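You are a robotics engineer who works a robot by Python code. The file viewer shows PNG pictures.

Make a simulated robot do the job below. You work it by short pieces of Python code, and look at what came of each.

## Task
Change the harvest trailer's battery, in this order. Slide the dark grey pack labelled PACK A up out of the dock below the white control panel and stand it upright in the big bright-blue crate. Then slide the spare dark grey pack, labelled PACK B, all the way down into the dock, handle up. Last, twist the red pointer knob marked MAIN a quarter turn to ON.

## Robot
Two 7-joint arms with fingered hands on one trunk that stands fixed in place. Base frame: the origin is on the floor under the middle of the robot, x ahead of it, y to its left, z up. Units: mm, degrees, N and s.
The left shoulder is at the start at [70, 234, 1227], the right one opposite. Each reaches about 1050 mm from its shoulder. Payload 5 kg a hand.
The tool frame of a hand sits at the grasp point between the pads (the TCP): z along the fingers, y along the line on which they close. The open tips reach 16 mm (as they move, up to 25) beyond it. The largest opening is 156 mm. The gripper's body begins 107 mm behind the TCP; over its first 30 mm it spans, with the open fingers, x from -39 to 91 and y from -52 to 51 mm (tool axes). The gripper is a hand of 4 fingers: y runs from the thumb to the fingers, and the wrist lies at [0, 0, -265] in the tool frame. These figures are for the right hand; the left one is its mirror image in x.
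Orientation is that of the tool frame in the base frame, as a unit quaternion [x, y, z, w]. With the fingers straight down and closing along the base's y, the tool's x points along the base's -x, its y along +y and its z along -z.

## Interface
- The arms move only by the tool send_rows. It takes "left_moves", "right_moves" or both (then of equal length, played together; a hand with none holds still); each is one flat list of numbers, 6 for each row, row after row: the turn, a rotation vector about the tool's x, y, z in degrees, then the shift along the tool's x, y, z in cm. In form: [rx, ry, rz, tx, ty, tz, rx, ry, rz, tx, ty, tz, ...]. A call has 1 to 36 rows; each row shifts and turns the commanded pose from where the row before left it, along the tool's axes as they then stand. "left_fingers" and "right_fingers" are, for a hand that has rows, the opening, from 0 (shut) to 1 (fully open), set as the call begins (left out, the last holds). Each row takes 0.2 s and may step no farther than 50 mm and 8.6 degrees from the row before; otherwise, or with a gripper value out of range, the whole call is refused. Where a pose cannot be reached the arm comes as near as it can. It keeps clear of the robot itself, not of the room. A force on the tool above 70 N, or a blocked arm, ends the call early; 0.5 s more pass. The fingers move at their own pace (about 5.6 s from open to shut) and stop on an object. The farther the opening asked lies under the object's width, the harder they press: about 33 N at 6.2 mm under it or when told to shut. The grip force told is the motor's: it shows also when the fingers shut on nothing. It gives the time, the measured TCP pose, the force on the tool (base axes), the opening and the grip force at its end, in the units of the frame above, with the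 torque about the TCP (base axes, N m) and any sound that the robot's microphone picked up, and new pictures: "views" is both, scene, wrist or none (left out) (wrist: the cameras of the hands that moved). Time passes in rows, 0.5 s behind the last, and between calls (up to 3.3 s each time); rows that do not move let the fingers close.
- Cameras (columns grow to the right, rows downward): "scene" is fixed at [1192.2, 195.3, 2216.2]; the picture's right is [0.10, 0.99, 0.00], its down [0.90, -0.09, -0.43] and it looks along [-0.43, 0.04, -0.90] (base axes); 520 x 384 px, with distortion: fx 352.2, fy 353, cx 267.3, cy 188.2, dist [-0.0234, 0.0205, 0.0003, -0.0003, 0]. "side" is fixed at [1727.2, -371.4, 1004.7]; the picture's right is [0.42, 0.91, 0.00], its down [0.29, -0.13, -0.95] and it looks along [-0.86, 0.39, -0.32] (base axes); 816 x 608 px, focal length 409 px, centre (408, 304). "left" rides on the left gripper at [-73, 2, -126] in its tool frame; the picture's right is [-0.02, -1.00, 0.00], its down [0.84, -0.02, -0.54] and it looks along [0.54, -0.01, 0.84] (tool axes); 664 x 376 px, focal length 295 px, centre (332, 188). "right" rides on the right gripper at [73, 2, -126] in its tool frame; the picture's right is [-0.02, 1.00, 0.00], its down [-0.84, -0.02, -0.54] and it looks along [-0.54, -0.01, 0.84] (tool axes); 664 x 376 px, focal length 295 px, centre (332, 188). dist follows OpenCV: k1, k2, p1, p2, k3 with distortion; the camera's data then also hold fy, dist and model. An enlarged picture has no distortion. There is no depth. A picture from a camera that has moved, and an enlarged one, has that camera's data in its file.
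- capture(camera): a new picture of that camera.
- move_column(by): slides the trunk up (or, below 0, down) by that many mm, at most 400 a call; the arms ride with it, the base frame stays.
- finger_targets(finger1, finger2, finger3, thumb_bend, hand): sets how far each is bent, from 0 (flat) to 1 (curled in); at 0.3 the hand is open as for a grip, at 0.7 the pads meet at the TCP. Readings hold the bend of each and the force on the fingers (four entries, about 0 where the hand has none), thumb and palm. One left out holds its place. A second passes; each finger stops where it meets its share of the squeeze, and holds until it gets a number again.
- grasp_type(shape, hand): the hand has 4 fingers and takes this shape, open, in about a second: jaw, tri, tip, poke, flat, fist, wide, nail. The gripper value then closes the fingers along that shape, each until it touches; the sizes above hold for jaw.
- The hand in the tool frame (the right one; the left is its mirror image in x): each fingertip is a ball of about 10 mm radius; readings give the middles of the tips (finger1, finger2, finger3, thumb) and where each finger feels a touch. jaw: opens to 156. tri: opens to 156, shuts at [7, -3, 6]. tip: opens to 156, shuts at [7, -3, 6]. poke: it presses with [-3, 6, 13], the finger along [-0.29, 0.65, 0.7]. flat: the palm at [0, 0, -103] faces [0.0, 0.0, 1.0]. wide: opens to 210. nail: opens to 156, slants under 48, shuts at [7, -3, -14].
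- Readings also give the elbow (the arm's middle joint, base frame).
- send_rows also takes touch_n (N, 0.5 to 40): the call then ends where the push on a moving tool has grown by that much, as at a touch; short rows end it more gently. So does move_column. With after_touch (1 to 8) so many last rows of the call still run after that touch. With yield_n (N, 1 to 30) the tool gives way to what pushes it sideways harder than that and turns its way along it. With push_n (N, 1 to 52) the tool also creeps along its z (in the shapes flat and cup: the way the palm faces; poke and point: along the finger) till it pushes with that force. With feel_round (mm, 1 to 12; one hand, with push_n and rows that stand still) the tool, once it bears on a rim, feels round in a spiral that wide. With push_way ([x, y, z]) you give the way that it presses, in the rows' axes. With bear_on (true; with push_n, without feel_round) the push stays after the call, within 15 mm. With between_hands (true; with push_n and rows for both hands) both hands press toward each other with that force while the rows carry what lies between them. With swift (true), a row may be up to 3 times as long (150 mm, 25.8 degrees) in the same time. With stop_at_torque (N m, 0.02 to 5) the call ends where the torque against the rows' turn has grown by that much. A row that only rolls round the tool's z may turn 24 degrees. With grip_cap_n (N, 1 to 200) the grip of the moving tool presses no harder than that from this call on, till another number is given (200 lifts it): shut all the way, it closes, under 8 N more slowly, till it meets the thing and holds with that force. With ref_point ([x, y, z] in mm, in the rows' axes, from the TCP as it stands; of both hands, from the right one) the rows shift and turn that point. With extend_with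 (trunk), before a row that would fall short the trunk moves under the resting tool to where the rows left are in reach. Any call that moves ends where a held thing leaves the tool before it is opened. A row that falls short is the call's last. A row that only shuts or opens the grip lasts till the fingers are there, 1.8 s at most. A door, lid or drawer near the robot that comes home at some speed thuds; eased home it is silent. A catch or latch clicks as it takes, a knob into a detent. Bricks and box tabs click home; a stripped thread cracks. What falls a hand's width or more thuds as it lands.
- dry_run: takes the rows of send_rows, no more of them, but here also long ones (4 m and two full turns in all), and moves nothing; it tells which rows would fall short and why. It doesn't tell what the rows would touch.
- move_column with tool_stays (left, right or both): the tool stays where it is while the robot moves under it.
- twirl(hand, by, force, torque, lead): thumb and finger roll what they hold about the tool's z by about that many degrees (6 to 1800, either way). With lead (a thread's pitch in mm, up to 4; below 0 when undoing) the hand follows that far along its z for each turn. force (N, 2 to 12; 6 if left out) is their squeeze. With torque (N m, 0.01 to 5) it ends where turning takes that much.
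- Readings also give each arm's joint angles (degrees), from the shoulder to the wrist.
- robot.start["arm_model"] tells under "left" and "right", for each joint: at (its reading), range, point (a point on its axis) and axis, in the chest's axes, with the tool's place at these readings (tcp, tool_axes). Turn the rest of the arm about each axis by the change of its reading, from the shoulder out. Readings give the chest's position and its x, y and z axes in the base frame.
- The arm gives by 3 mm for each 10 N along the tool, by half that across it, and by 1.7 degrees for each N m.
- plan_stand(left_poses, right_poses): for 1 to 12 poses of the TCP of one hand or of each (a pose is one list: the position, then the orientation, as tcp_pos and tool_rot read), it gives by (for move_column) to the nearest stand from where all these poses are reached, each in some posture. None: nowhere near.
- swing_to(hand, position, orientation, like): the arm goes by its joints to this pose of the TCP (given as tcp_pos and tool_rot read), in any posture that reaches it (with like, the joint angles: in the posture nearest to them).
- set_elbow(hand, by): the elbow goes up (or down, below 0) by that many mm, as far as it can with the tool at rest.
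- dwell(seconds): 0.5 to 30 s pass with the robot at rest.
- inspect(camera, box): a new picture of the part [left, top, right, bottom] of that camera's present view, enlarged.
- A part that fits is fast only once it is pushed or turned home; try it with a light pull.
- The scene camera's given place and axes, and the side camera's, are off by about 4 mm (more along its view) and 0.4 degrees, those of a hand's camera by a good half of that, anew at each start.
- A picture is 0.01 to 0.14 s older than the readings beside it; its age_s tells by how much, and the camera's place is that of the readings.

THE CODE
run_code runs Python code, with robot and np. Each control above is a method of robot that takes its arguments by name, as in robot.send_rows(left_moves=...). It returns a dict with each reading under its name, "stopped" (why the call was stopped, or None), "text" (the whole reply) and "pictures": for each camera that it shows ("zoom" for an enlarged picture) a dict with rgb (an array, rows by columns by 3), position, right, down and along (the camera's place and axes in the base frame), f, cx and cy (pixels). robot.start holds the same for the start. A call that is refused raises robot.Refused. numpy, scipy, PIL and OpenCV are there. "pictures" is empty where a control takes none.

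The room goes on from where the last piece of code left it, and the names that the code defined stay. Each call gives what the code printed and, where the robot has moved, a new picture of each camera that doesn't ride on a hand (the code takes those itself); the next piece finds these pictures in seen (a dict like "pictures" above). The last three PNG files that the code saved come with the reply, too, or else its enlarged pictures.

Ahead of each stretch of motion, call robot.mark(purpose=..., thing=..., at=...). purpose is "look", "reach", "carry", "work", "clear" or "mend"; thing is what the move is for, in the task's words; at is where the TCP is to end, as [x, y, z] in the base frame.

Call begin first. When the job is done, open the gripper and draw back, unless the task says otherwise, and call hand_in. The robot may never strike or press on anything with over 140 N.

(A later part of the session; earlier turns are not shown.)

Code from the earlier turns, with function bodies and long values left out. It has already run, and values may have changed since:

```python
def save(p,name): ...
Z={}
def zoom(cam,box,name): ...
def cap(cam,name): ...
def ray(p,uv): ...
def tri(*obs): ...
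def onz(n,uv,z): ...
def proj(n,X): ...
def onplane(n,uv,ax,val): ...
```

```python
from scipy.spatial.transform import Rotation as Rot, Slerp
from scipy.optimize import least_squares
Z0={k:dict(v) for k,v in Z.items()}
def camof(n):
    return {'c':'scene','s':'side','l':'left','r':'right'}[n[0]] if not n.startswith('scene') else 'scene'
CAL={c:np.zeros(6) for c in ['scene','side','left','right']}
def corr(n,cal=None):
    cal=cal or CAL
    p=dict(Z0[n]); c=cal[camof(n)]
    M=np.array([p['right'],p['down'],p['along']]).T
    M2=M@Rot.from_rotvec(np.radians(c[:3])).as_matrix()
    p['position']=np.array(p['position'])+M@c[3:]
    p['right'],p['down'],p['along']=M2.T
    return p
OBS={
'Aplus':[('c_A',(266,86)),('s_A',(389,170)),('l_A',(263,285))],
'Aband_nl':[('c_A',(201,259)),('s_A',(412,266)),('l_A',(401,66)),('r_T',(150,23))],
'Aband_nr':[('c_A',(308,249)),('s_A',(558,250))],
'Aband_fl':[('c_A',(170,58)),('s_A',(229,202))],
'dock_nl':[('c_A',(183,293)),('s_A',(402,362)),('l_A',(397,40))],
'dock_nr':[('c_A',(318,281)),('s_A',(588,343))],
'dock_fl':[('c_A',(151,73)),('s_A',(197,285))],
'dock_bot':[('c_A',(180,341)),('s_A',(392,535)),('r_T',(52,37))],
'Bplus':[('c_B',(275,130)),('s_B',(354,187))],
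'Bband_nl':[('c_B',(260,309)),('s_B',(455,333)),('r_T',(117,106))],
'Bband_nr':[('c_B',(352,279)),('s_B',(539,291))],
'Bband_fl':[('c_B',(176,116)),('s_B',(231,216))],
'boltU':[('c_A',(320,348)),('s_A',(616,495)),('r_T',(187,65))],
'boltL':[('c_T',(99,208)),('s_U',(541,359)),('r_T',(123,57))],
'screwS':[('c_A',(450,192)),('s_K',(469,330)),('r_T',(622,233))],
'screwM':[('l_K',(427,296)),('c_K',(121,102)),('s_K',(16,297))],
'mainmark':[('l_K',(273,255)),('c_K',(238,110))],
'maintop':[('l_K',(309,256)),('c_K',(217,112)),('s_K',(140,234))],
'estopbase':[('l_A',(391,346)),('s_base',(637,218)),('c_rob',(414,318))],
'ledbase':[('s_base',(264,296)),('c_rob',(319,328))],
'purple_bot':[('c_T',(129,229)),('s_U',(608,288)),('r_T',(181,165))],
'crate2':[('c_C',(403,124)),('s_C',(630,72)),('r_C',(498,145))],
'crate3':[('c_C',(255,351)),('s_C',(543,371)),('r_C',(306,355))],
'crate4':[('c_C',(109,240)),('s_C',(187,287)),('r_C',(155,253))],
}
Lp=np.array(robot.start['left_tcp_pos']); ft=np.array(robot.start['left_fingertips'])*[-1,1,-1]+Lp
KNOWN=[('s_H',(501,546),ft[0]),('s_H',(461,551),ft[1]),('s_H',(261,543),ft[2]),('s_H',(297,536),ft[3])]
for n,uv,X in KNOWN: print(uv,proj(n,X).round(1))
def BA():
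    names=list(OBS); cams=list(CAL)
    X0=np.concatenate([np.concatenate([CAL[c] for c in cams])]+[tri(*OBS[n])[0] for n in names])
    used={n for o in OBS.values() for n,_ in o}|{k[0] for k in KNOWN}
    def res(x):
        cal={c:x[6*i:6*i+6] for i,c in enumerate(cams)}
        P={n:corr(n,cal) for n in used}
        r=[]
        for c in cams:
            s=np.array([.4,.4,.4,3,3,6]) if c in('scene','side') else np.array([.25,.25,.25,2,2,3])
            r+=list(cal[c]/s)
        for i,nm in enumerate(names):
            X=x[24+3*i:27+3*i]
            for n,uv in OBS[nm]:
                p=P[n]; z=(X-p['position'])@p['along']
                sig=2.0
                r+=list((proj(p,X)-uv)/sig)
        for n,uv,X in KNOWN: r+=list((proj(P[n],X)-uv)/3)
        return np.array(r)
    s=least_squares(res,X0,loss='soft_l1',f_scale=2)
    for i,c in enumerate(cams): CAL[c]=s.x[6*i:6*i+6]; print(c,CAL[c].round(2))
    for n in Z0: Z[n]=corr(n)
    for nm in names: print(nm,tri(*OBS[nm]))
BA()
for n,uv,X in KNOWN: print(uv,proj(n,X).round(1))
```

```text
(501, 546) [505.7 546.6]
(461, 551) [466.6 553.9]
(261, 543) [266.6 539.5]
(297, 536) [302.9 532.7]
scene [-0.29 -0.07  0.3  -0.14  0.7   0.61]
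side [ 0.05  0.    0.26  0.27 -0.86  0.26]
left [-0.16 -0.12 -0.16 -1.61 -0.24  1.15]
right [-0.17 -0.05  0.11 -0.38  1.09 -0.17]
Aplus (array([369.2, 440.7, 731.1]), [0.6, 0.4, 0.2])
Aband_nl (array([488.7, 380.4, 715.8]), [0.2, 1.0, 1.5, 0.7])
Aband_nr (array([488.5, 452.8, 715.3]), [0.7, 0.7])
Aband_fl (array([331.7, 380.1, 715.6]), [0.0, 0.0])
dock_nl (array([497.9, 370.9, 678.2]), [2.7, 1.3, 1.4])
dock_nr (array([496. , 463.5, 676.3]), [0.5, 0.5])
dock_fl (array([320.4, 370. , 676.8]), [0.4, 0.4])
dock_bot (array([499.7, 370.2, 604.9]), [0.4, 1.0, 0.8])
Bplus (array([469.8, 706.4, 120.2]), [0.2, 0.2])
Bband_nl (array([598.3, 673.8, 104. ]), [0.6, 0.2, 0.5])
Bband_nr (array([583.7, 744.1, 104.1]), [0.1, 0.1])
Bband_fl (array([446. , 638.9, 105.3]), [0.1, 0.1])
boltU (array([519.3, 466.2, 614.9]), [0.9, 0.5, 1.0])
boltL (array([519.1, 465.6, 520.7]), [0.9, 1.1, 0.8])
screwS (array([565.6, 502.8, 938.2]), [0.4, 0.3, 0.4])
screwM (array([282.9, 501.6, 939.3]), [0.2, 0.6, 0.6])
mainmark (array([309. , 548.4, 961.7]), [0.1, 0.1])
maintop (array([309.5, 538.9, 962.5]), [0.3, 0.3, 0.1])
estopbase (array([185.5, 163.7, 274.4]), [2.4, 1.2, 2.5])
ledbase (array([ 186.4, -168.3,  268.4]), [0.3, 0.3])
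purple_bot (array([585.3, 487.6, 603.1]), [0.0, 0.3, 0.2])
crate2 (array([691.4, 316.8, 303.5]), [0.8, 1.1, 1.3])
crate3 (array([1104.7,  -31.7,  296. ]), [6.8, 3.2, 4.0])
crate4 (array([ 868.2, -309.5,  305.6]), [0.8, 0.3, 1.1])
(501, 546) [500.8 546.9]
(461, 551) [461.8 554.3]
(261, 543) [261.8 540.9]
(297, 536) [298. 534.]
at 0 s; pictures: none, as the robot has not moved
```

```python
for uv in [(390,88),(390,121),(306,140),(336,140),(447,180),(480,180),(321,166),(463,211)]:
    print(uv,onplane('s_A',uv,1,416.5))
print('bracket',[onplane('s_U',uv,1,y) for uv in [(365,352),(412,347),(365,287)] for y in (490,550,600)])
print('plate bottom',[onplane('s_U',uv,1,466) for uv in [(37,108),(365,285),(563,383),(570,248),(40,38)]])
print('rail bottom',[onplane('s_U',uv,0,x) for uv in [(582,328),(815,296)] for x in (500,545)])
print('dock plate',[onplane('s_U',uv,1,458) for uv in [(430,307),(514,347)]])
print('posts',[onplane('s_R',uv,1,480) for uv in [(275,580),(275,265),(175,545),(172,310),(325,503),(410,520)]])
print('wheel', onz('s_U',(570,570),0))
print('B handle', onz('c_B',(238,103),160),onz('c_B',(305,255),160))
print('A handle', onz('c_A',(230,45),771),onz('c_A',(256,200),771),onz('l_A',(347,110),771),onz('l_A',(313,325),771))
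AM=robot.start['arm_model']
def fk(side,q,cz=0):
    m=AM[side]; R=np.eye(3); t=np.array([0,0,float(cz)]); pts=[];axs=[];Ts=[]
    for i in range(7):
        p=np.array(m['point'][i]); a=np.array(m['axis'][i]); a=a/np.linalg.norm(a)
        pts.append(R@p+t); axs.append(R@a)
        th=np.radians(q[i]-m['at'][i]); K=np.array([[0,-a[2],a[1]],[a[2],0,-a[0]],[-a[1],a[0],0]])
        Ri=np.eye(3)+np.sin(th)*K+(1-np.cos(th))*K@K
        t=R@(p-Ri@p)+t; R=R@Ri; Ts.append((R,t))
    return R@np.array(m['tcp'])+t, R@np.array(m['tool_axes']).T, np.array(pts), np.array(axs), Ts
for s in('left','right'):
    p,R,pts,axs,_=fk(s,np.zeros(7)); print(s,p.round(1),R.round(2));print(np.c_[pts.round(1),axs.round(2)])
```

```text
(390, 88) [407.6 416.5 774.3]
(390, 121) [408.5 416.5 760.3]
(306, 140) [335.9 416.5 741.4]
(336, 140) [362.7 416.5 745.4]
(447, 180) [456.3 416.5 742.5]
(480, 180) [482.  416.5 746.5]
(321, 166) [350.  416.5 731.9]
(463, 211) [469.8 416.5 731.6]
bracket [array([136.7, 490. , 410. ]), array([ 25.9, 550. , 368.5]), array([-66.5, 600. , 333.9]), array([243.3, 490. , 447.5]), array([139.9, 550. , 408.6]), array([ 53.7, 600. , 376.2]), array([134.1, 490. , 486.8]), array([ 23. , 550. , 450.6]), array([-69.5, 600. , 420.5])]
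plate bottom [array([-1017.8,   466. ,   511.9]), array([178.4, 466. , 503.5]), array([556.8, 466. , 509.1]), array([555.7, 466. , 634.6]), array([-981.9,  466. ,  635.5])]
rail bottom [array([500. , 524.6, 537.2]), array([545. , 491.8, 554.3]), array([500. , 807.5, 532.9]), array([545. , 764.3, 550.2])]
dock plate [array([332.5, 458. , 521. ]), array([487.4, 458. , 524. ])]
posts [array([-297.4,  480. ,  640.6]), array([-274.5,  480. , 1270.9]), array([-1027.9,   480. ,   631.2]), array([-960.5,  480. , 1242.2]), array([-43.2, 480. , 827.3]), array([280.4, 480. , 826. ])]
wheel [ 13.3 884.4   0. ]
B handle [460.3 674.  160. ] [578.9 700.1 160. ]
A handle [357.7 414.9 771. ] [476.1 415.3 771. ] [470.2 421.8 771. ] [356.9 417.6 771. ]
left [   69.9   301.3 -1038.5] [[ 0.  1.  0.]
 [ 1. -0.  0.]
 [ 0.  0. -1.]]
[[ 6.980e+01  1.567e+02  1.000e-01  0.000e+00 -1.000e+00 -0.000e+00]
 [ 6.980e+01  2.333e+02  1.000e-01  1.000e+00 -0.000e+00  0.000e+00]
 [ 6.990e+01  2.333e+02 -1.053e+02 -0.000e+00 -0.000e+00  1.000e+00]
 [ 1.027e+02  2.334e+02 -3.513e+02  0.000e+00 -1.000e+00 -0.000e+00]
 [ 6.990e+01  2.333e+02 -4.865e+02 -0.000e+00 -0.000e+00  1.000e+00]
 [ 6.990e+01  3.012e+02 -7.739e+02  0.000e+00 -1.000e+00 -0.000e+00]
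 [ 6.990e+01  3.013e+02 -8.289e+02 -0.000e+00 -0.000e+00  1.000e+00]]
right [   70.   -301.5 -1038.6] [[-0.  1.  0.]
 [ 1.  0.  0.]
 [ 0.  0. -1.]]
[[ 6.980e+01 -1.573e+02  1.000e-01  0.000e+00 -1.000e+00 -0.000e+00]
 [ 6.970e+01 -2.339e+02  1.000e-01 -1.000e+00  0.000e+00 -0.000e+00]
 [ 6.980e+01 -2.339e+02 -1.054e+02  0.000e+00  0.000e+00 -1.000e+00]
 [ 1.026e+02 -2.338e+02 -3.514e+02  0.000e+00 -1.000e+00 -0.000e+00]
 [ 6.980e+01 -2.337e+02 -4.866e+02  0.000e+00  0.000e+00 -1.000e+00]
 [ 6.990e+01 -3.015e+02 -7.740e+02  0.000e+00 -1.000e+00 -0.000e+00]
 [ 7.000e+01 -3.015e+02 -8.290e+02  0.000e+00  0.000e+00 -1.000e+00]]
at 0 s; pictures: none, as the robot has not moved
```

```python
RNG=np.array(AM['left']['range'])
RD=Rot.from_quat([0,1,0,0]).as_matrix()
def ori(yaw,tilt,pitch=0): # tilt>0: fingers point toward +y (hand leans to -y)
    return (Rot.from_euler('z',yaw,degrees=True)*Rot.from_euler('y',pitch,degrees=True)*Rot.from_euler('x',tilt,degrees=True)).as_matrix()@RD
BOX={'endplate':([-1020,464,503],[558,495,637]),'bed':([-1020,466,530],[550,2600,637]),'purple':([280,478,600],[587,2000,883]),
'panel':([270,490,880],[577,700,942]),'knobs':([285,516,940],[550,560,964]),'estop':([500,600,940],[560,660,975]),'rack':([-1030,465,630],[-250,1500,1320]),'shelf':([-260,475,630],[290,1500,830]),'ycrate':([-260,520,630],[280,1500,945]),
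'gear':([-260,720,630],[480,1500,1060]),'dock':([319,368,603],[499,465,678]),'dockplate':([328,454,518],[492,466,604]),'bracket':([-300,470,380],[190,600,505]),'wheel':([-150,620,0],[80,1130,480]),'ground':([-3e3,-3e3,-100],[3e3,3e3,0])}
CR0=np.array([444,42.]);CRu=np.array([868-444,-310-42.]);CRL=np.linalg.norm(CRu);CRu/=CRL;CRv=np.array([-CRu[1],CRu[0]]);CRW=(np.array([691,317])-CR0)@CRv
print(CRL,CRW,CRu,CRv)
def sdbox(P,lo,hi):
    lo=np.array(lo,float);hi=np.array(hi,float);d=np.abs(P-(lo+hi)/2)-(hi-lo)/2
    return np.linalg.norm(np.maximum(d,0),axis=-1)+np.minimum(d.max(-1),0)
def obst(P,cz):
    D={k:sdbox(P,*b) for k,b in BOX.items()}
    Q=np.c_[(P[:,:2]-CR0)@CRu,(P[:,:2]-CR0)@CRv,P[:,2]]
    D['crate']=np.min([sdbox(Q,[-8,-8,0],[18,CRW+8,305]),sdbox(Q,[CRL-18,-8,0],[CRL+8,CRW+8,305]),sdbox(Q,[-8,-8,0],[CRL+8,18,305]),sdbox(Q,[-8,CRW-18,0],[CRL+8,CRW+8,305])],0)
    d=np.c_[np.linalg.norm(P[:,:2],axis=1)-325,P[:,2]-275]; D['base']=np.linalg.norm(np.maximum(d,0),axis=1)+np.minimum(d.max(1),0)
    D['rhand']=sdbox(P,[440,-60,cz+15],[580,142,cz+360])
    return D
def spheres(q,cz,pack=None,open_=40):
    p,R,pts,axs,_=fk('left',q,cz)
    S=pts[1];E=pts[3];W=pts[5];F=W+68*axs[5]
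    U=S-axs[2]*300; F0=pts[4]+axs[4]*60
    L=[]
    for t in np.linspace(0.3,1,6): L.append(('upper',S+(U-S)*t,52))
    L.append(('elbow',E,72))
    for t in np.linspace(0,1,11): L.append(('fore',F0+(F-F0)*t,50))
    L.append(('wrist',W,62))
    for z,r in[(-200,40),(-135,58)]: L.append(('hand',p+R@[0,0,z],r))
    L.append(('cam',p+R@[-75,0,-135],28))
    for sx in(-22,22):
        for sy in(-1,1):
            L.append(('fing',p+R@[sx,sy*max(42,open_/2),-70],16))
    if pack is not None:
        Rp=R@pack
        for x in(-62,0,62):
            for y in(-20,20):
                for z in(-52,-140): L.append(('pack',p+Rp@[x,y,z],19))
    return [l[0] for l in L],np.array([l[1] for l in L]),np.array([l[2] for l in L],float)
def clear(q,cz,pack=None,skip=(),n=1):
    nm,P,r=spheres(q,cz,pack); D=obst(P,cz); out=[]
    for k,d in D.items():
        d=d-r
        for i in range(len(nm)):
            if (nm[i],k) in skip: d[i]=999
        i=d.argmin(); out.append((round(float(d[i])),nm[i],k))
    out.sort(); return out[:n]
def swivel(q):
    p,R,pts,axs,_=fk('left',q,0);S=pts[1];E=pts[3];W=pts[5]+68*axs[5]
    a=(W-S)/np.linalg.norm(W-S);dn=np.array([0,0,-1.]);dn=dn-a*(dn@a);dn/=np.linalg.norm(dn);out=np.cross(a,dn)
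    return np.degrees(np.arctan2((E-S)@out,(E-S)@dn))
def ik(p,R,cz,q0,sw=None,w=0.02):
    q0=np.clip(q0,RNG[:,0]+2.01,RNG[:,1]-2.01)
    def res(q):
        pp,RR,*_=fk('left',q,cz)
        r=list(pp-p)+list(np.degrees(Rot.from_matrix(RR@R.T).as_rotvec())*4)
        if sw is not None: r.append(((swivel(q)-sw+180)%360-180)*0.3)
        else: r+=list((q-q0)*w)
        return np.array(r)
    s=least_squares(res,q0,bounds=(RNG[:,0]+2,RNG[:,1]-2),max_nfev=80)
    return s.x,np.linalg.norm(s.fun[:6])
q_start=np.array(robot.start['left_joint angles']); print(swivel(q_start),clear(q_start,1227,n=3))
A=np.array([410,416.5,767.3]);B=np.array([515,691.5,156.]);yawB=12.5
np.set_printoptions(suppress=True,linewidth=200)
for br,q0 in[('+',[30,30,-20,60,-160,90,-90]),('-',[30,30,-20,60,20,-90,90])]:
  for tilt in(15,25,35):
    for cz in(640,720,780,827):
        best=None
        for sw in(-40,-20,0,20):
            q,e=ik(B,ori(yawB,tilt),cz,np.array(q0,float),sw)
            if e<2:
                c=clear(q,cz)[0]
                if best is None or c[0]>best[0][0]: best=(c,round(swivel(q)),q.round())
        print(br,tilt,cz,best)
```

```text
551.0716831774248 369.3602959716337 [ 0.76940988 -0.63875538] [0.63875538 0.76940988]
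99.78248689140631 [(205, 'fing', 'gear'), (211, 'upper', 'rack'), (272, 'fing', 'estop')]
+ 15 640 ((-69, 'elbow', 'bracket'), 33, array([   7.,   39.,   24.,   75., -162.,   95., -108.]))
+ 15 720 ((-62, 'elbow', 'bracket'), 36, array([   8.,   38.,   20.,   66., -162.,   85., -107.]))
+ 15 780 ((-62, 'elbow', 'endplate'), 37, array([  11.,   38.,   16.,   57., -162.,   77., -106.]))
+ 15 827 ((-58, 'elbow', 'endplate'), 38, array([  15.,   37.,   11.,   46., -162.,   70., -106.]))
+ 25 640 ((-92, 'elbow', 'bracket'), 45, array([   5.,   46.,   14.,   78., -162.,   93.,  -98.]))
+ 25 720 ((-84, 'elbow', 'bracket'), 49, array([   7.,   44.,    7.,   69., -162.,   84.,  -95.]))
+ 25 780 ((-82, 'elbow', 'endplate'), 51, array([  11.,   43.,    1.,   59., -162.,   76.,  -93.]))
+ 25 827 ((-72, 'elbow', 'endplate'), 52, array([  15.,   41.,   -5.,   49., -162.,   69.,  -92.]))
+ 35 640 ((-116, 'elbow', 'bracket'), 58, array([   6.,   53.,    0.,   80., -162.,   92.,  -86.]))
+ 35 720 ((-72, 'elbow', 'bracket'), 62, array([  11.,   51.,  -10.,   69., -162.,   83.,  -82.]))
+ 35 780 ((-96, 'elbow', 'bed'), 65, array([  16.,   49.,  -19.,   59., -162.,   76.,  -80.]))
+ 35 827 ((-81, 'elbow', 'endplate'), 66, array([  21.,   45.,  -25.,   48., -162.,   69.,  -78.]))
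- 15 640 ((56, 'wrist', 'bed'), -40, array([ 43.,  -1.,  60.,  71., -48., -84.,  48.]))
- 15 720 ((56, 'fore', 'endplate'), -20, array([ 30.,   6.,  46.,  64., -30., -82.,  60.]))
- 15 780 ((34, 'fore', 'endplate'), 0, array([ 22.,  14.,  31.,  57., -14., -78.,  71.]))
- 15 827 ((5, 'fore', 'endplate'), 0, array([ 24.,  15.,  31.,  47., -15., -70.,  73.]))
- 25 640 ((49, 'elbow', 'base'), -40, array([ 40.,  -6.,  58.,  73., -56., -77.,  53.]))
- 25 720 ((72, 'wrist', 'bed'), -20, array([ 27.,   2.,  44.,  66., -40., -76.,  65.]))
- 25 780 ((60, 'fore', 'endplate'), 0, array([ 20.,  11.,  29.,  58., -25., -74.,  77.]))
- 25 827 ((37, 'fore', 'endplate'), -20, array([ 29.,   6.,  45.,  46., -42., -62.,  75.]))
- 35 640 ((28, 'elbow', 'base'), -40, array([ 37.,  -9.,  56.,  74., -65., -70.,  60.]))
- 35 720 ((77, 'wrist', 'endplate'), -40, array([ 34.,  -7.,  59.,  63., -66., -63.,  68.]))
- 35 780 ((77, 'wrist', 'endplate'), -40, array([ 34.,  -4.,  60.,  53., -68., -57.,  75.]))
- 35 827 ((64, 'fore', 'endplate'), 0, array([ 21.,  11.,  26.,  45., -38., -64.,  91.]))
at 0 s; pictures: none, as the robot has not moved
```

```python
TILT=22
RA=ori(0,TILT); PK=RA.T@np.eye(3)
SK=(('pack','dock'),('pack','purple'),('pack','endplate'),('pack','bed'),('pack','dockplate'),('pack','ground'))
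for nm,p,R,cz in[('A',A,RA,1227),('Aup',A+[0,0,100],RA,1227),('knob',np.array([309,539,955.]),ori(90,0),1227),('knob2',np.array([309,539,955.]),ori(0,0),1227),('crate',np.array([690,110,620.]),ori(0,TILT),1227),('cratelow',np.array([690,110,160.]),ori(0,TILT),767)]:
    for sw in(-20,0,20,40,60,80,100):
        q,e=ik(p,R,cz,np.array([20,20+sw*.7,0,90,sw,-90,80.]),sw)
        print(nm,sw,round(e),round(swivel(q)),q.round(),clear(q,cz,PK if nm[0]!='k' else None,SK,n=3))
```

```text
A -20 0 -20 [ -9. -19.  12. 121. -38. -99.  64.] [(33, 'fing', 'purple'), (51, 'pack', 'shelf'), (53, 'fing', 'panel')]
A 0 0 0 [ -14.   -1.    3.  124.  -23. -107.   79.] [(33, 'fing', 'purple'), (51, 'pack', 'shelf'), (53, 'fing', 'panel')]
A 20 0 20 [ -18.   18.   -3.  127.   -6. -110.   96.] [(33, 'fing', 'purple'), (51, 'pack', 'shelf'), (53, 'fing', 'panel')]
A 40 0 40 [ -20.   37.   -7.  130.   11. -109.  113.] [(8, 'elbow', 'ycrate'), (33, 'fing', 'purple'), (51, 'pack', 'shelf')]
A 60 0 60 [ -20.   55.  -12.  132.   26. -103.  128.] [(6, 'elbow', 'ycrate'), (33, 'fing', 'purple'), (51, 'pack', 'shelf')]
A 80 0 80 [-15.  74. -21. 134.  38. -94. 140.] [(33, 'fing', 'purple'), (51, 'pack', 'shelf'), (53, 'fing', 'panel')]
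A 100 0 100 [  90.   85. -129.  135.   48.  -82.  151.] [(33, 'fing', 'purple'), (51, 'pack', 'shelf'), (53, 'fing', 'panel')]
Aup -20 0 -20 [  -0.  -19.   11.  128.  -44. -111.   56.] [(45, 'fing', 'panel'), (51, 'pack', 'shelf'), (65, 'fing', 'purple')]
Aup 0 1 -16 [  -2.  -16.    9.  129.  -41. -113.   59.] [(45, 'fing', 'panel'), (51, 'pack', 'shelf'), (65, 'fing', 'purple')]
Aup 20 2 61 [ -20.   59.   -1.  141.   36. -113.  127.] [(26, 'elbow', 'ycrate'), (44, 'fing', 'panel'), (51, 'pack', 'shelf')]
Aup 40 1 62 [ -19.   59.   -1.  141.   37. -113.  128.] [(29, 'elbow', 'ycrate'), (45, 'fing', 'panel'), (51, 'pack', 'shelf')]
Aup 60 0 62 [ -19.   60.   -1.  141.   38. -113.  128.] [(32, 'elbow', 'ycrate'), (45, 'fing', 'panel'), (51, 'pack', 'shelf')]
Aup 80 0 79 [ -26.   76.    3.  142.   49. -103.  138.] [(45, 'fing', 'panel'), (51, 'pack', 'shelf'), (65, 'fing', 'purple')]
Aup 100 3 93 [  97.   92. -121.  142.   58.  -94.  144.] [(44, 'fing', 'panel'), (51, 'pack', 'shelf'), (64, 'fing', 'purple')]
knob -20 1 -59 [  59.  -19.   68.  122.  -70. -113.   87.] [(44, 'fing', 'knobs'), (64, 'fing', 'ycrate'), (66, 'fing', 'panel')]
knob 0 2 -59 [  59.  -19.   68.  122.  -69. -113.   87.] [(44, 'fing', 'knobs'), (63, 'fing', 'ycrate'), (66, 'fing', 'panel')]
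knob 20 49 50 [ -41.   31.   59.  142.   63. -113.  170.] [(25, 'elbow', 'ycrate'), (33, 'fing', 'knobs'), (48, 'fing', 'panel')]
knob 40 49 50 [ -41.   32.   59.  142.   63. -113.  170.] [(25, 'elbow', 'ycrate'), (34, 'fing', 'knobs'), (49, 'fing', 'panel')]
knob 60 23 142 [ 21. 145. -50. 135. 130. -49. 170.] [(44, 'fing', 'knobs'), (61, 'fing', 'ycrate'), (63, 'cam', 'gear')]
knob 80 23 142 [ 21. 145. -50. 135. 130. -49. 170.] [(43, 'fing', 'knobs'), (61, 'fing', 'ycrate'), (63, 'cam', 'gear')]
knob 100 23 142 [ 21. 145. -50. 135. 130. -49. 170.] [(43, 'fing', 'knobs'), (60, 'fing', 'ycrate'), (62, 'cam', 'gear')]
knob2 -20 1 -59 [  59.  -19.   68.  122.  -70. -113.   -3.] [(47, 'fing', 'knobs'), (64, 'fing', 'ycrate'), (66, 'fing', 'panel')]
knob2 0 2 61 [ -48.   44.   61.  141.   73. -113.   98.] [(45, 'elbow', 'ycrate'), (47, 'fing', 'knobs'), (66, 'fing', 'panel')]
knob2 20 1 61 [ -49.   44.   61.  140.   73. -113.   98.] [(46, 'elbow', 'ycrate'), (47, 'fing', 'knobs'), (66, 'fing', 'panel')]
knob2 40 1 62 [ 131.  136. -119.  140.   73. -113.   98.] [(47, 'elbow', 'ycrate'), (48, 'fing', 'knobs'), (67, 'fing', 'panel')]
knob2 60 0 62 [ 131.  136. -119.  140.   73. -113.   99.] [(48, 'elbow', 'ycrate'), (48, 'fing', 'knobs'), (67, 'fing', 'panel')]
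knob2 80 0 80 [ 106.  130. -102.  141.   84.  -98.  101.] [(48, 'fing', 'knobs'), (56, 'elbow', 'rack'), (64, 'fing', 'ycrate')]
knob2 100 0 100 [ 75. 130. -81. 141.  94. -81. 102.] [(48, 'fing', 'knobs'), (58, 'elbow', 'rack'), (64, 'fing', 'ycrate')]
crate -20 0 -15 [ 37. -21.  -6.  35. -34. -83. 115.] [(168, 'pack', 'crate'), (225, 'elbow', 'rhand'), (283, 'fing', 'dock')]
crate 0 0 0 [ 36. -16. -20.  37. -20. -86. 118.] [(169, 'pack', 'crate'), (232, 'elbow', 'rhand'), (283, 'fing', 'dock')]
crate 20 0 20 [ 38.  -8. -38.  41.  -1. -89. 124.] [(169, 'pack', 'crate'), (232, 'elbow', 'rhand'), (253, 'upper', 'panel')]
crate 40 0 40 [ 42.  -1. -56.  45.  18. -89. 131.] [(169, 'pack', 'crate'), (219, 'upper', 'panel'), (222, 'elbow', 'rhand')]
crate 60 0 60 [ 49.   4. -75.  48.  36. -87. 138.] [(169, 'pack', 'crate'), (197, 'elbow', 'panel'), (200, 'elbow', 'rhand')]
crate 80 0 80 [ 58.   7. -93.  51.  54. -83. 144.] [(167, 'elbow', 'rhand'), (169, 'pack', 'crate'), (192, 'elbow', 'panel')]
crate 100 0 100 [  67.    6. -112.   53.   71.  -76.  148.] [(124, 'elbow', 'rhand'), (169, 'pack', 'crate'), (213, 'elbow', 'panel')]
cratelow -20 0 -15 [ 37. -21.  -6.  35. -34. -83. 115.] [(44, 'fore', 'crate'), (149, 'fore', 'base'), (193, 'fing', 'ground')]
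cratelow 0 0 0 [ 36. -16. -20.  37. -20. -86. 118.] [(44, 'fore', 'crate'), (145, 'fore', 'base'), (178, 'upper', 'dock')]
cratelow 20 0 20 [ 38.  -8. -38.  41.  -1. -89. 124.] [(44, 'fore', 'crate'), (147, 'upper', 'dock'), (149, 'fore', 'base')]
cratelow 40 0 40 [ 42.  -1. -56.  45.  18. -89. 131.] [(45, 'fore', 'crate'), (108, 'upper', 'dock'), (171, 'fore', 'base')]
cratelow 60 0 60 [ 49.   4. -75.  48.  36. -87. 138.] [(47, 'fore', 'crate'), (67, 'upper', 'dock'), (149, 'upper', 'dockplate')]
cratelow 80 0 80 [ 58.   7. -93.  51.  54. -83. 144.] [(46, 'upper', 'dock'), (48, 'pack', 'crate'), (132, 'upper', 'dockplate')]
cratelow 100 0 100 [  67.    6. -112.   53.   71.  -76.  148.] [(48, 'pack', 'crate'), (51, 'upper', 'dock'), (124, 'elbow', 'rhand')]
at 0 s; pictures: none, as the robot has not moved
```

```python
SG={'left':1,'right':-1}
def obst(P):
    D={k:sdbox(P,*b) for k,b in BOX.items()}
    Q=np.c_[(P[:,:2]-CR0)@CRu,(P[:,:2]-CR0)@CRv,P[:,2]]
    D['crate']=np.min([sdbox(Q,[-8,-8,0],[18,CRW+8,305]),sdbox(Q,[CRL-18,-8,0],[CRL+8,CRW+8,305]),sdbox(Q,[-8,-8,0],[CRL+8,18,305]),sdbox(Q,[-8,CRW-18,0],[CRL+8,CRW+8,305])],0)
    d=np.c_[np.linalg.norm(P[:,:2],axis=1)-325,P[:,2]-275]; D['base']=np.linalg.norm(np.maximum(d,0),axis=1)+np.minimum(d.max(1),0)
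    return D
def spheres(side,q,cz,pack=None,open_=40):
    s=SG[side];p,R,pts,axs,_=fk(side,q,cz)
    S=pts[1];E=pts[3];W=pts[5];F=W+68*s*axs[5]
    U=S-s*axs[2]*300; F0=pts[4]+s*axs[4]*60
    L=[]
    for t in np.linspace(0.3,1,6): L.append(('upper',S+(U-S)*t,52))
    L.append(('elbow',E,72))
    for t in np.linspace(0,1,11): L.append(('fore',F0+(F-F0)*t,50))
    L.append(('wrist',W,62))
    for z,r in[(-200,40),(-135,58)]: L.append(('hand',p+R@[0,0,z],r))
    L.append(('cam',p+R@[-75*s,0,-135],28))
    for sx in(-22,22):
        for sy in(-1,1):
            L.append(('fing',p+R@[sx,sy*max(42,open_/2),-70],16))
            L.append(('tip',p+R@[sx,sy*(open_/2+10),8],11))
    if pack is not None:
        Rp=R@pack
        for x in(-62,0,62):
            for y in(-20,20):
                for z in(-52,-140): L.append(('pack',p+Rp@[x,y,z],19))
    return [l[0] for l in L],np.array([l[1] for l in L]),np.array([l[2] for l in L],float)
def clear(side,q,cz,pack=None,skip=(),n=1,other=None,open_=40):
    nm,P,r=spheres(side,q,cz,pack,open_); D=obst(P); out=[]
    if other is not None:
        _,P2,r2=spheres('left' if side=='right' else 'right',other,cz,None,156 if side=='right' else 40)
        D['other']=(np.linalg.norm(P[:,None]-P2[None],axis=2)-r2).min(1)
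    for k,d in D.items():
        d=d-r
        for i in range(len(nm)):
            if (nm[i],k) in skip: d[i]=999
        i=d.argmin(); out.append((round(float(d[i])),nm[i],k))
    out.sort(); return out[:n]
def swivel(side,q):
    s=SG[side];p,R,pts,axs,_=fk(side,q,0);S=pts[1];E=pts[3];W=pts[5]+68*s*axs[5]
    a=(W-S)/np.linalg.norm(W-S);dn=np.array([0,0,-1.]);dn=dn-a*(dn@a);dn/=np.linalg.norm(dn);out=s*np.cross(a,dn)
    return np.degrees(np.arctan2((E-S)@out,(E-S)@dn))
def ik(side,p,R,cz,q0,sw=None,w=0.02):
    q0=np.clip(q0,RNG[:,0]+.51,RNG[:,1]-.51)
    def res(q):
        pp,RR,*_=fk(side,q,cz)
        r=list(pp-p)+list(np.degrees(Rot.from_matrix(RR@R.T).as_rotvec())*4)
        if sw is not None: r.append(((swivel(side,q)-sw+180)%360-180)*0.3)
        else: r+=list((q-q0)*w)
        return np.array(r)
    s=least_squares(res,q0,bounds=(RNG[:,0]+.5,RNG[:,1]-.5),max_nfev=80)
    return s.x,np.linalg.norm(s.fun[:6])
qL0=np.array(robot.start['left_joint angles']);qR0=np.array(robot.start['right_joint angles'])
print(swivel('right',qR0))
TA=15; RA=ori(0,TA); PKA=RA.T
C=np.r_[CR0+195*CRu+185*CRv,162]; RC=ori(-40,TA); print(C)
for nm,p,R,cz in[('A',A,RA,1227),('Aup',A+[0,0,100],RA,1227),('cr',C+[0,0,460],RC,1227),('crlow',C,RC,767)]:
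    for sw in(40,70,100):
        q,e=ik('right',p,R,cz,np.array([80,0,-60,70,90,-80,0.]),sw)
        print(nm,sw,round(e),round(swivel('right',q)),q.round(),clear('right',q,cz,PKA,SK,n=3,other=qL0))
qRC,_=ik('right',C,RC,767,np.array([80,0,-60,70,90,-80,0.]),80)
TB=22;PKB=ori(0,TB).T
for p in[(700,400,330),(740,420,330),(740,460,330),(700,430,250),(720,440,200),(700,380,480),(650,330,490),(740,400,480)]:
  for yaw in (0,12):
    for sw in(-45,-25,0):
        q,e=ik('left',np.array(p,float),ori(yaw,TB),767,np.array([35,0,30,60,-40,-85,80.]),sw)
        c=min(clear('left',q,cz,PKB,(('pack','ground'),),other=qRC)[0] for cz in range(767,1440,30))
        c2=min(clear('left',q,cz,None,other=qRC)[0] for cz in range(767,1440,30))
        print(p,yaw,sw,round(e),q.round(),c,c2)
```

```text
86.04475062973923
[712.20467194  59.78353034 162.        ]
A 40 1 44 [ 45. -22. -83.  69.  43. -80.  -4.] [(20, 'tip', 'purple'), (46, 'fing', 'panel'), (51, 'pack', 'shelf')]
A 70 0 70 [ 62. -21. -97.  71.  63. -70.   5.] [(19, 'tip', 'purple'), (45, 'fing', 'panel'), (51, 'pack', 'shelf')]
A 100 1 91 [  76.  -22. -108.   72.   78.  -59.    9.] [(20, 'tip', 'purple'), (46, 'fing', 'panel'), (51, 'pack', 'shelf')]
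Aup 40 1 48 [ 52. -22. -79.  77.  49. -89.   1.] [(20, 'tip', 'purple'), (34, 'tip', 'panel'), (51, 'pack', 'shelf')]
Aup 70 0 70 [ 68. -20. -90.  78.  66. -78.   7.] [(19, 'tip', 'purple'), (33, 'tip', 'panel'), (51, 'pack', 'shelf')]
Aup 100 0 100 [  90.  -22. -104.   79.   89.  -62.   11.] [(19, 'tip', 'purple'), (33, 'tip', 'panel'), (51, 'pack', 'shelf')]
cr 40 0 40 [ 40.   2. -58.  57.  36. -66.  -6.] [(192, 'pack', 'crate'), (297, 'cam', 'dock'), (371, 'cam', 'purple')]
cr 70 0 70 [ 54.   9. -85.  60.  58. -57.   4.] [(192, 'pack', 'crate'), (297, 'cam', 'dock'), (371, 'cam', 'purple')]
cr 100 0 100 [  70.    8. -113.   61.   80.  -44.   11.] [(192, 'pack', 'crate'), (297, 'cam', 'dock'), (371, 'cam', 'purple')]
crlow 40 0 40 [ 40.   2. -58.  57.  36. -66.  -6.] [(74, 'cam', 'crate'), (136, 'tip', 'ground'), (167, 'fore', 'base')]
crlow 70 0 70 [ 54.   9. -85.  60.  58. -57.   4.] [(74, 'cam', 'crate'), (136, 'tip', 'ground'), (226, 'fore', 'base')]
crlow 100 0 100 [  70.    8. -113.   61.   80.  -44.   11.] [(74, 'cam', 'crate'), (136, 'tip', 'ground'), (257, 'fore', 'base')]
(700, 400, 330) 0 -45 0 [ 44. -22.  37.  65. -60. -87.  70.] (27, 'tip', 'crate') (27, 'tip', 'crate')
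(700, 400, 330) 0 -25 0 [ 38. -14.  21.  67. -45. -94.  75.] (27, 'tip', 'crate') (27, 'tip', 'crate')
(700, 400, 330) 0 0 0 [  33.    0.    0.   70.  -22. -102.   85.] (27, 'tip', 'crate') (27, 'tip', 'crate')
(700, 400, 330) 12 -45 0 [ 48. -22.  41.  59. -64. -89.  83.] (24, 'tip', 'crate') (24, 'tip', 'crate')
(700, 400, 330) 12 -25 0 [ 41. -13.  22.  61. -46. -97.  87.] (24, 'tip', 'crate') (24, 'tip', 'crate')
(700, 400, 330) 12 0 0 [  36.    0.    1.   64.  -22. -104.   97.] (24, 'tip', 'crate') (24, 'tip', 'crate')
(740, 420, 330) 0 -45 0 [ 52. -18.  43.  52. -63. -83.  73.] (44, 'pack', 'crate') (59, 'tip', 'crate')
(740, 420, 330) 0 -25 0 [ 45. -11.  24.  54. -45. -90.  77.] (44, 'pack', 'crate') (59, 'tip', 'crate')
(740, 420, 330) 0 0 0 [ 41.   1.   2.  58. -22. -97.  85.] (44, 'pack', 'crate') (53, 'elbow', 'dock')
(740, 420, 330) 12 -45 0 [ 55. -15.  44.  45. -65. -86.  87.] (31, 'pack', 'crate') (59, 'tip', 'crate')
(740, 420, 330) 12 -25 0 [ 50.  -9.  24.  47. -46. -92.  90.] (31, 'pack', 'crate') (59, 'tip', 'crate')
(740, 420, 330) 12 0 0 [ 45.   2.   2.  50. -22. -99.  97.] (31, 'pack', 'crate') (52, 'elbow', 'dock')
(740, 460, 330) 0 -45 0 [ 54. -15.  45.  50. -63. -81.  70.] (72, 'pack', 'purple') (86, 'fing', 'crate')
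(740, 460, 330) 0 -25 0 [ 47.  -8.  26.  52. -45. -88.  74.] (72, 'pack', 'purple') (84, 'fore', 'dock')
(740, 460, 330) 0 0 0 [ 42.   4.   4.  56. -22. -95.  82.] (38, 'elbow', 'dock') (38, 'elbow', 'dock')
(740, 460, 330) 12 -45 0 [ 57. -11.  46.  42. -65. -85.  85.] (70, 'pack', 'purple') (90, 'fing', 'crate')
(740, 460, 330) 12 -25 0 [ 51.  -6.  27.  44. -46. -90.  88.] (70, 'pack', 'purple') (81, 'fore', 'dock')
(740, 460, 330) 12 0 0 [ 47.   4.   4.  48. -22. -97.  94.] (36, 'elbow', 'dock') (36, 'elbow', 'dock')
(700, 430, 250) 0 -45 0 [ 44. -19.  43.  56. -61. -77.  73.] (11, 'fing', 'crate') (11, 'fing', 'crate')
(700, 430, 250) 0 -25 0 [ 37. -11.  24.  58. -44. -84.  77.] (11, 'fing', 'crate') (11, 'fing', 'crate')
(700, 430, 250) 0 0 0 [ 32.   2.   3.  61. -22. -91.  86.] (11, 'fing', 'crate') (11, 'fing', 'crate')
(700, 430, 250) 12 -45 0 [ 47. -16.  44.  49. -63. -80.  86.] (12, 'fing', 'crate') (12, 'fing', 'crate')
(700, 430, 250) 12 -25 0 [ 41.  -9.  25.  51. -45. -87.  90.] (12, 'fing', 'crate') (12, 'fing', 'crate')
(700, 430, 250) 12 0 0 [ 36.   2.   3.  54. -22. -93.  98.] (12, 'fing', 'crate') (12, 'fing', 'crate')
(720, 440, 200) 0 -45 0 [ 47. -13.  46.  40. -63. -71.  79.] (11, 'hand', 'crate') (11, 'hand', 'crate')
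(720, 440, 200) 0 -25 0 [ 42.  -7.  26.  42. -45. -76.  83.] (11, 'hand', 'crate') (11, 'hand', 'crate')
(720, 440, 200) 0 0 0 [ 37.   2.   3.  46. -22. -82.  89.] (11, 'hand', 'crate') (11, 'hand', 'crate')
(720, 440, 200) 12 -45 0 [ 51.  -9.  46.  31. -64. -74.  94.] (19, 'hand', 'crate') (19, 'hand', 'crate')
(720, 440, 200) 12 -25 0 [ 47.  -5.  27.  33. -45. -78.  97.] (19, 'hand', 'crate') (19, 'hand', 'crate')
(720, 440, 200) 12 0 0 [ 43.   3.   3.  36. -22. -83. 101.] (19, 'hand', 'crate') (19, 'hand', 'crate')
(700, 380, 480) 0 -45 0 [  50.  -22.   28.   73.  -59. -103.   65.] (28, 'pack', 'crate') (102, 'tip', 'purple')
(700, 380, 480) 0 -25 0 [  46.  -17.   19.   74.  -50. -107.   68.] (28, 'pack', 'crate') (102, 'tip', 'purple')
(700, 380, 480) 0 0 0 [  42.   -6.    5.   76.  -33. -114.   75.] (28, 'pack', 'crate') (96, 'elbow', 'dock')
(700, 380, 480) 12 -45 0 [  54.  -22.   32.   67.  -63. -104.   77.] (30, 'pack', 'crate') (101, 'tip', 'purple')
(700, 380, 480) 12 -25 0 [  49.  -16.   20.   69.  -51. -110.   81.] (30, 'pack', 'crate') (101, 'tip', 'purple')
(700, 380, 480) 12 0 1 [  47.   -9.   10.   70.  -40. -114.   85.] (29, 'pack', 'crate') (101, 'tip', 'purple')
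(650, 330, 490) 0 -45 0 [  39.  -22.   14.   86.  -53. -112.   67.] (26, 'pack', 'crate') (113, 'tip', 'purple')
(650, 330, 490) 0 -25 0 [  38.  -22.   13.   86.  -52. -113.   68.] (26, 'pack', 'crate') (113, 'tip', 'purple')
(650, 330, 490) 0 0 1 [  37.  -19.   10.   87.  -49. -114.   69.] (26, 'pack', 'crate') (113, 'tip', 'purple')
(650, 330, 490) 12 -45 1 [  42.  -22.   16.   81.  -55. -114.   79.] (26, 'pack', 'crate') (113, 'tip', 'dock')
(650, 330, 490) 12 -25 1 [  42.  -22.   16.   81.  -55. -114.   79.] (26, 'pack', 'crate') (113, 'tip', 'dock')
(650, 330, 490) 12 0 1 [  42.  -22.   16.   81.  -55. -114.   79.] (26, 'pack', 'crate') (113, 'tip', 'dock')
(740, 400, 480) 0 -45 0 [ 60. -22.  40.  61. -67. -96.  66.] (36, 'pack', 'crate') (128, 'tip', 'purple')
(740, 400, 480) 0 -25 0 [  53.  -13.   21.   63.  -49. -104.   70.] (36, 'pack', 'crate') (128, 'tip', 'purple')
(740, 400, 480) 0 0 0 [  48.    0.    0.   66.  -24. -112.   80.] (36, 'pack', 'crate') (60, 'elbow', 'dock')
(740, 400, 480) 12 -45 0 [ 63. -20.  41.  54. -68. -99.  79.] (27, 'pack', 'crate') (125, 'tip', 'purple')
(740, 400, 480) 12 -25 0 [  56.  -12.   22.   56.  -49. -106.   83.] (27, 'pack', 'crate') (122, 'elbow', 'dock')
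(740, 400, 480) 12 0 0 [  52.    0.    0.   60.  -24. -114.   92.] (27, 'pack', 'crate') (59, 'elbow', 'dock')
at 0 s; pictures: none, as the robot has not moved
```

```python
def jpath(side,qa,qb,cz,other=None,open_=156,N=21,verbose=False):
    P=[];cs=[]
    for t in np.linspace(0,1,N):
        q=qa+(qb-qa)*t;P.append(fk(side,q,cz)[0]);cs.append(clear(side,q,cz,other=other,open_=open_)[0])
        if verbose: print(round(t,2),P[-1].round(),fk(side,q,cz)[2][3].round(),cs[-1])
    P=np.array(P);a=P[-1]-P[0];L=np.linalg.norm(a);a/=L
    tt=np.clip((P-P[0])@a,0,L);dev=np.linalg.norm(P-P[0]-tt[:,None]*a,axis=1).max()
    return dict(dev=round(dev),len=round(np.linalg.norm(np.diff(P,axis=0),axis=1).sum()),straight=round(L),sink=round(min(P[0,2],P[-1,2])-P[:,2].min()),clear=min(cs))
for p,pit in[((740,470,790),0),((780,480,850),-20),((850,500,900),-45),((900,520,1000),-70),((800,470,900),-45)]:
  for sw in(-30,0):
    q,e=ik('left',np.array(p,float),ori(5,TB,pit),1227,np.array([35,0,30,60,-40,-85,80.]),sw)
    print(p,pit,sw,round(e),q.round(),jpath('left',qL0,q,1227,qRC))
LAST=dict(robot.start)
def pose(side,r=None):
    r=r or LAST
    return np.array(r[side+'_tcp_pos'],float),Rot.from_quat(r[side+'_tool_rot']).as_matrix()
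def rows_from(p0,R0,poses):
    out=[];p,R=p0,R0
    for p1,R1 in poses:
        out+=list(np.degrees(Rot.from_matrix(R.T@R1).as_rotvec()))+list(R.T@(np.array(p1)-p)/10);p,R=np.array(p1),R1
    return [float(x) for x in out]
from scipy.special import comb
def bez(ctrl,R0,R1,n,ease=True,rot_end=1.0):
    ctrl=np.array(ctrl,float);k=len(ctrl)-1;t=np.linspace(0,1,400)
    P=sum(comb(k,i)*((1-t)**(k-i)*t**i)[:,None]*ctrl[i] for i in range(k+1))
    s=np.r_[0,np.cumsum(np.linalg.norm(np.diff(P,axis=0),axis=1))]
    v=np.ones(n)
    if ease:
        m=min(3,n//3)
        for i in range(m): v[i]=v[-1-i]=(i+1)/(m+1)
    u=np.cumsum(v)/v.sum(); sl=Slerp([0,1],Rot.from_matrix([R0,R1]))
    return [(np.array([np.interp(x*s[-1],s,P[:,j]) for j in range(3)]),sl(min(1,x/rot_end)).as_matrix()) for x in u]
TA=18; RA=ori(0,TA); PKA=RA.T
p0,R0=pose('right')
preA=A-RA[:,2]*75
path=bez([p0,[470,200,1130],preA-RA[:,2]*130,preA],R0,RA,20,rot_end=0.85)
r=robot.dry_run(right_moves=rows_from(p0,R0,path+[(A,RA),(A+[0,0,100],RA),(A+[80,-120,100],RA),(C+[0,0,460],ori(-40,TA))]));print(r['text'])
print([k for k in r])
```

```text
(740, 470, 790) 0 -30 0 [ 51.  -8.  32.  48. -50. -87.  78.] {'dev': 437, 'len': 1447, 'straight': 510, 'sink': 0, 'clear': (30, 'elbow', 'knobs')}
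(740, 470, 790) 0 0 0 [ 44.   4.   5.  52. -22. -95.  87.] {'dev': 422, 'len': 1285, 'straight': 510, 'sink': 0, 'clear': (18, 'fore', 'knobs')}
(780, 480, 850) -20 -30 0 [ 45. -12.  30.  65. -46. -77.  77.] {'dev': 425, 'len': 1333, 'straight': 488, 'sink': 0, 'clear': (22, 'elbow', 'knobs')}
(780, 480, 850) -20 0 0 [ 37.   4.   6.  69. -21. -86.  90.] {'dev': 396, 'len': 1164, 'straight': 488, 'sink': 0, 'clear': (14, 'elbow', 'panel')}
(850, 500, 900) -45 -30 0 [ 43. -13.  31.  70. -40. -55.  82.] {'dev': 403, 'len': 1225, 'straight': 504, 'sink': 0, 'clear': (20, 'elbow', 'knobs')}
(850, 500, 900) -45 0 0 [ 34.   5.   7.  73. -22. -63.  98.] {'dev': 354, 'len': 1039, 'straight': 504, 'sink': 0, 'clear': (11, 'elbow', 'panel')}
(900, 520, 1000) -70 -30 0 [ 43. -12.  31.  72. -35. -34.  87.] {'dev': 370, 'len': 1112, 'straight': 496, 'sink': 0, 'clear': (20, 'elbow', 'knobs')}
(900, 520, 1000) -70 0 0 [ 34.   6.   8.  73. -27. -41. 110.] {'dev': 293, 'len': 899, 'straight': 496, 'sink': 0, 'clear': (11, 'elbow', 'panel')}
(800, 470, 900) -45 -30 0 [ 34. -18.  27.  84. -39. -59.  81.] {'dev': 394, 'len': 1183, 'straight': 472, 'sink': 0, 'clear': (10, 'elbow', 'panel')}
(800, 470, 900) -45 0 0 [ 25.   3.   5.  86. -23. -68.  98.] {'dev': 347, 'len': 1002, 'straight': 472, 'sink': 0, 'clear': (4, 'fore', 'knobs')}
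every row is in reach
right fingertips at the last pose, as now bent (base frame): [[749.0, 140.0, 643.0], [783.0, 111.0, 643.0], [676.0, -15.0, 589.0], [643.0, 13.0, 589.0]]
['stopped', 'text', 'every row is in reach', 'right fingertips at the last pose, as now bent (base frame)', 'pictures']
at 0 s; pictures: scene, side
```

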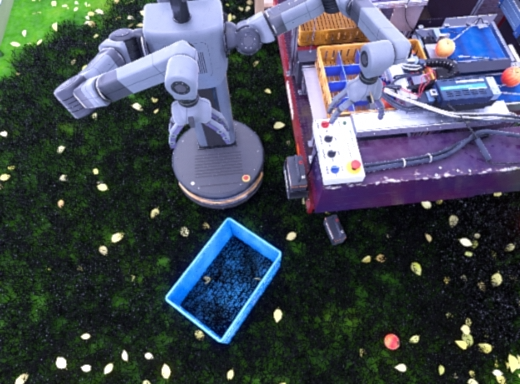

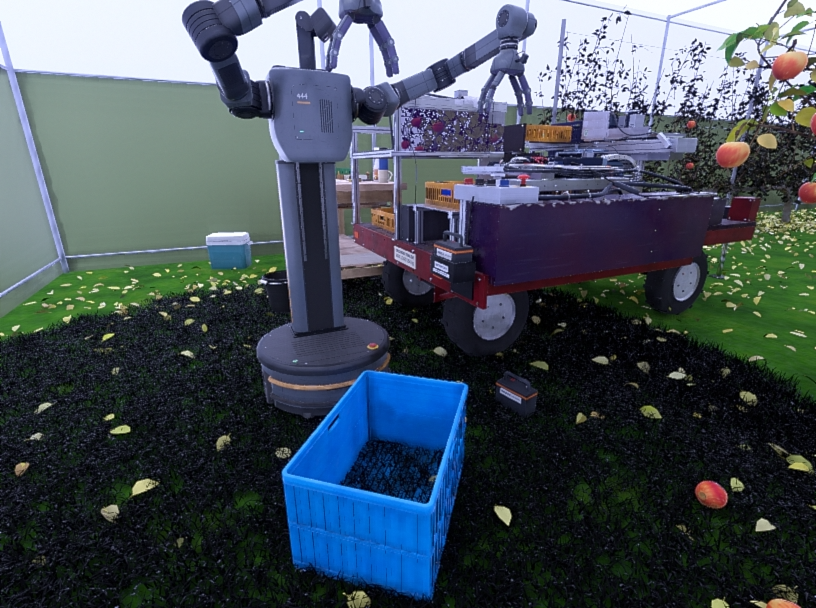

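```python
import time
from scipy.optimize import minimize
qW,e=ik('left',np.array([740,475,790.]),ori(5,TB),1227,np.array([35,0,30,60,-40,-85,80.]),-30)
def clr(side,q,cz,oth,open_=156):
    nm,P,r=spheres(side,q,cz,None,open_)
    d=np.min([sdbox(P,*BOX[k]) for k in('purple','panel','knobs','estop','rack','ycrate','gear','dock')],0)
    d=np.minimum(d,(np.linalg.norm(P[:,None]-oth[1][None],axis=2)-oth[2]).min(1))
    return (d-r).min()
oth=spheres('right',qRC,1227)
def cost(x,N=7):
    Q=[qL0]+list(x.reshape(-1,7))+[qW];c=0
    for a,b in zip(Q,Q[1:]):
        qs=[a+(b-a)*t for t in np.linspace(0,1,N)]
        P=np.array([fk('left',q,1227)[0] for q in qs]);d=P[-1]-P[0];L=np.linalg.norm(d);d/=L
        dev=np.linalg.norm(P-P[0]-np.clip((P-P[0])@d,0,L)[:,None]*d,axis=1).max()
        c+=np.linalg.norm(np.diff(P,axis=0),axis=1).sum()+0.05*max(0,dev-130)**2+0.5*np.linalg.norm(b-a)+0.1*max(0,min(P[0,2],P[-1,2])-P[:,2].min()-15)**2
        c+=sum(0.05*max(0,110-clr('left',q,1227,oth))**2 for q in qs[1:-1])+0.05*max(0,110-clr('left',a,1227,oth))**2
    return c
t=time.time()
s=minimize(cost,np.array([30,50,-10,100,-50,0,0.]),method='SLSQP',bounds=[(a+8,b-8) for a,b in RNG],options=dict(maxiter=40,eps=0.05))
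qM=s.x;print(time.time()-t,s.fun,qM.round())
print(jpath('left',qL0,qM,1227,qRC,N=11,verbose=True));print(jpath('left',qM,qW,1227,qRC,N=11,verbose=True))
```

```text
2.0406346321105957 1238.529128394079 [ 66.  42. -62.  58. -32. -76.  17.]
0.0 [ 447.  587. 1191.] [  34.  557. 1362.] (120, 'tip', 'gear')
0.1 [ 544.  584. 1173.] [  47.  573. 1322.] (92, 'tip', 'gear')
0.2 [ 636.  583. 1178.] [  67.  582. 1282.] (138, 'tip', 'estop')
0.3 [ 717.  590. 1199.] [  91.  585. 1245.] (157, 'elbow', 'gear')
0.4 [ 782.  605. 1225.] [ 121.  582. 1212.] (132, 'fore', 'gear')
0.5 [ 832.  625. 1248.] [ 153.  573. 1183.] (107, 'fore', 'gear')
0.6 [ 865.  646. 1261.] [ 189.  559. 1160.] (97, 'fore', 'gear')
0.7 [ 884.  660. 1264.] [ 226.  538. 1143.] (112, 'fore', 'gear')
0.8 [ 889.  662. 1257.] [ 263.  513. 1132.] (97, 'elbow', 'knobs')
0.9 [ 882.  648. 1247.] [ 298.  483. 1127.] (94, 'elbow', 'knobs')
1.0 [ 862.  616. 1237.] [ 331.  449. 1128.] (106, 'elbow', 'knobs')
{'dev': 58, 'len': 536, 'straight': 418, 'sink': 19, 'clear': (92, 'tip', 'gear')}
0.0 [ 862.  616. 1237.] [ 331.  449. 1128.] (106, 'elbow', 'knobs')
0.1 [ 863.  605. 1246.] [ 345.  426. 1119.] (107, 'elbow', 'knobs')
0.2 [ 861.  601. 1242.] [ 356.  403. 1109.] (112, 'elbow', 'knobs')
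0.3 [ 857.  601. 1224.] [ 364.  379. 1098.] (120, 'elbow', 'knobs')
0.4 [ 851.  602. 1193.] [ 370.  355. 1088.] (127, 'elbow', 'panel')
0.5 [ 843.  602. 1148.] [ 374.  331. 1077.] (137, 'elbow', 'panel')
0.6 [ 832.  596. 1091.] [ 376.  306. 1067.] (150, 'elbow', 'panel')
0.7 [ 818.  583. 1023.] [ 375.  282. 1056.] (166, 'elbow', 'panel')
0.8 [799. 559. 948.] [ 372.  256. 1046.] (168, 'fing', 'panel')
0.9 [773. 523. 869.] [ 367.  231. 1036.] (139, 'hand', 'panel')
1.0 [740. 475. 790.] [ 359.  205. 1027.] (111, 'fing', 'purple')
{'dev': 35, 'len': 514, 'straight': 484, 'sink': 0, 'clear': (106, 'elbow', 'knobs')}
at 0 s; pictures: none, as the robot has not moved
```

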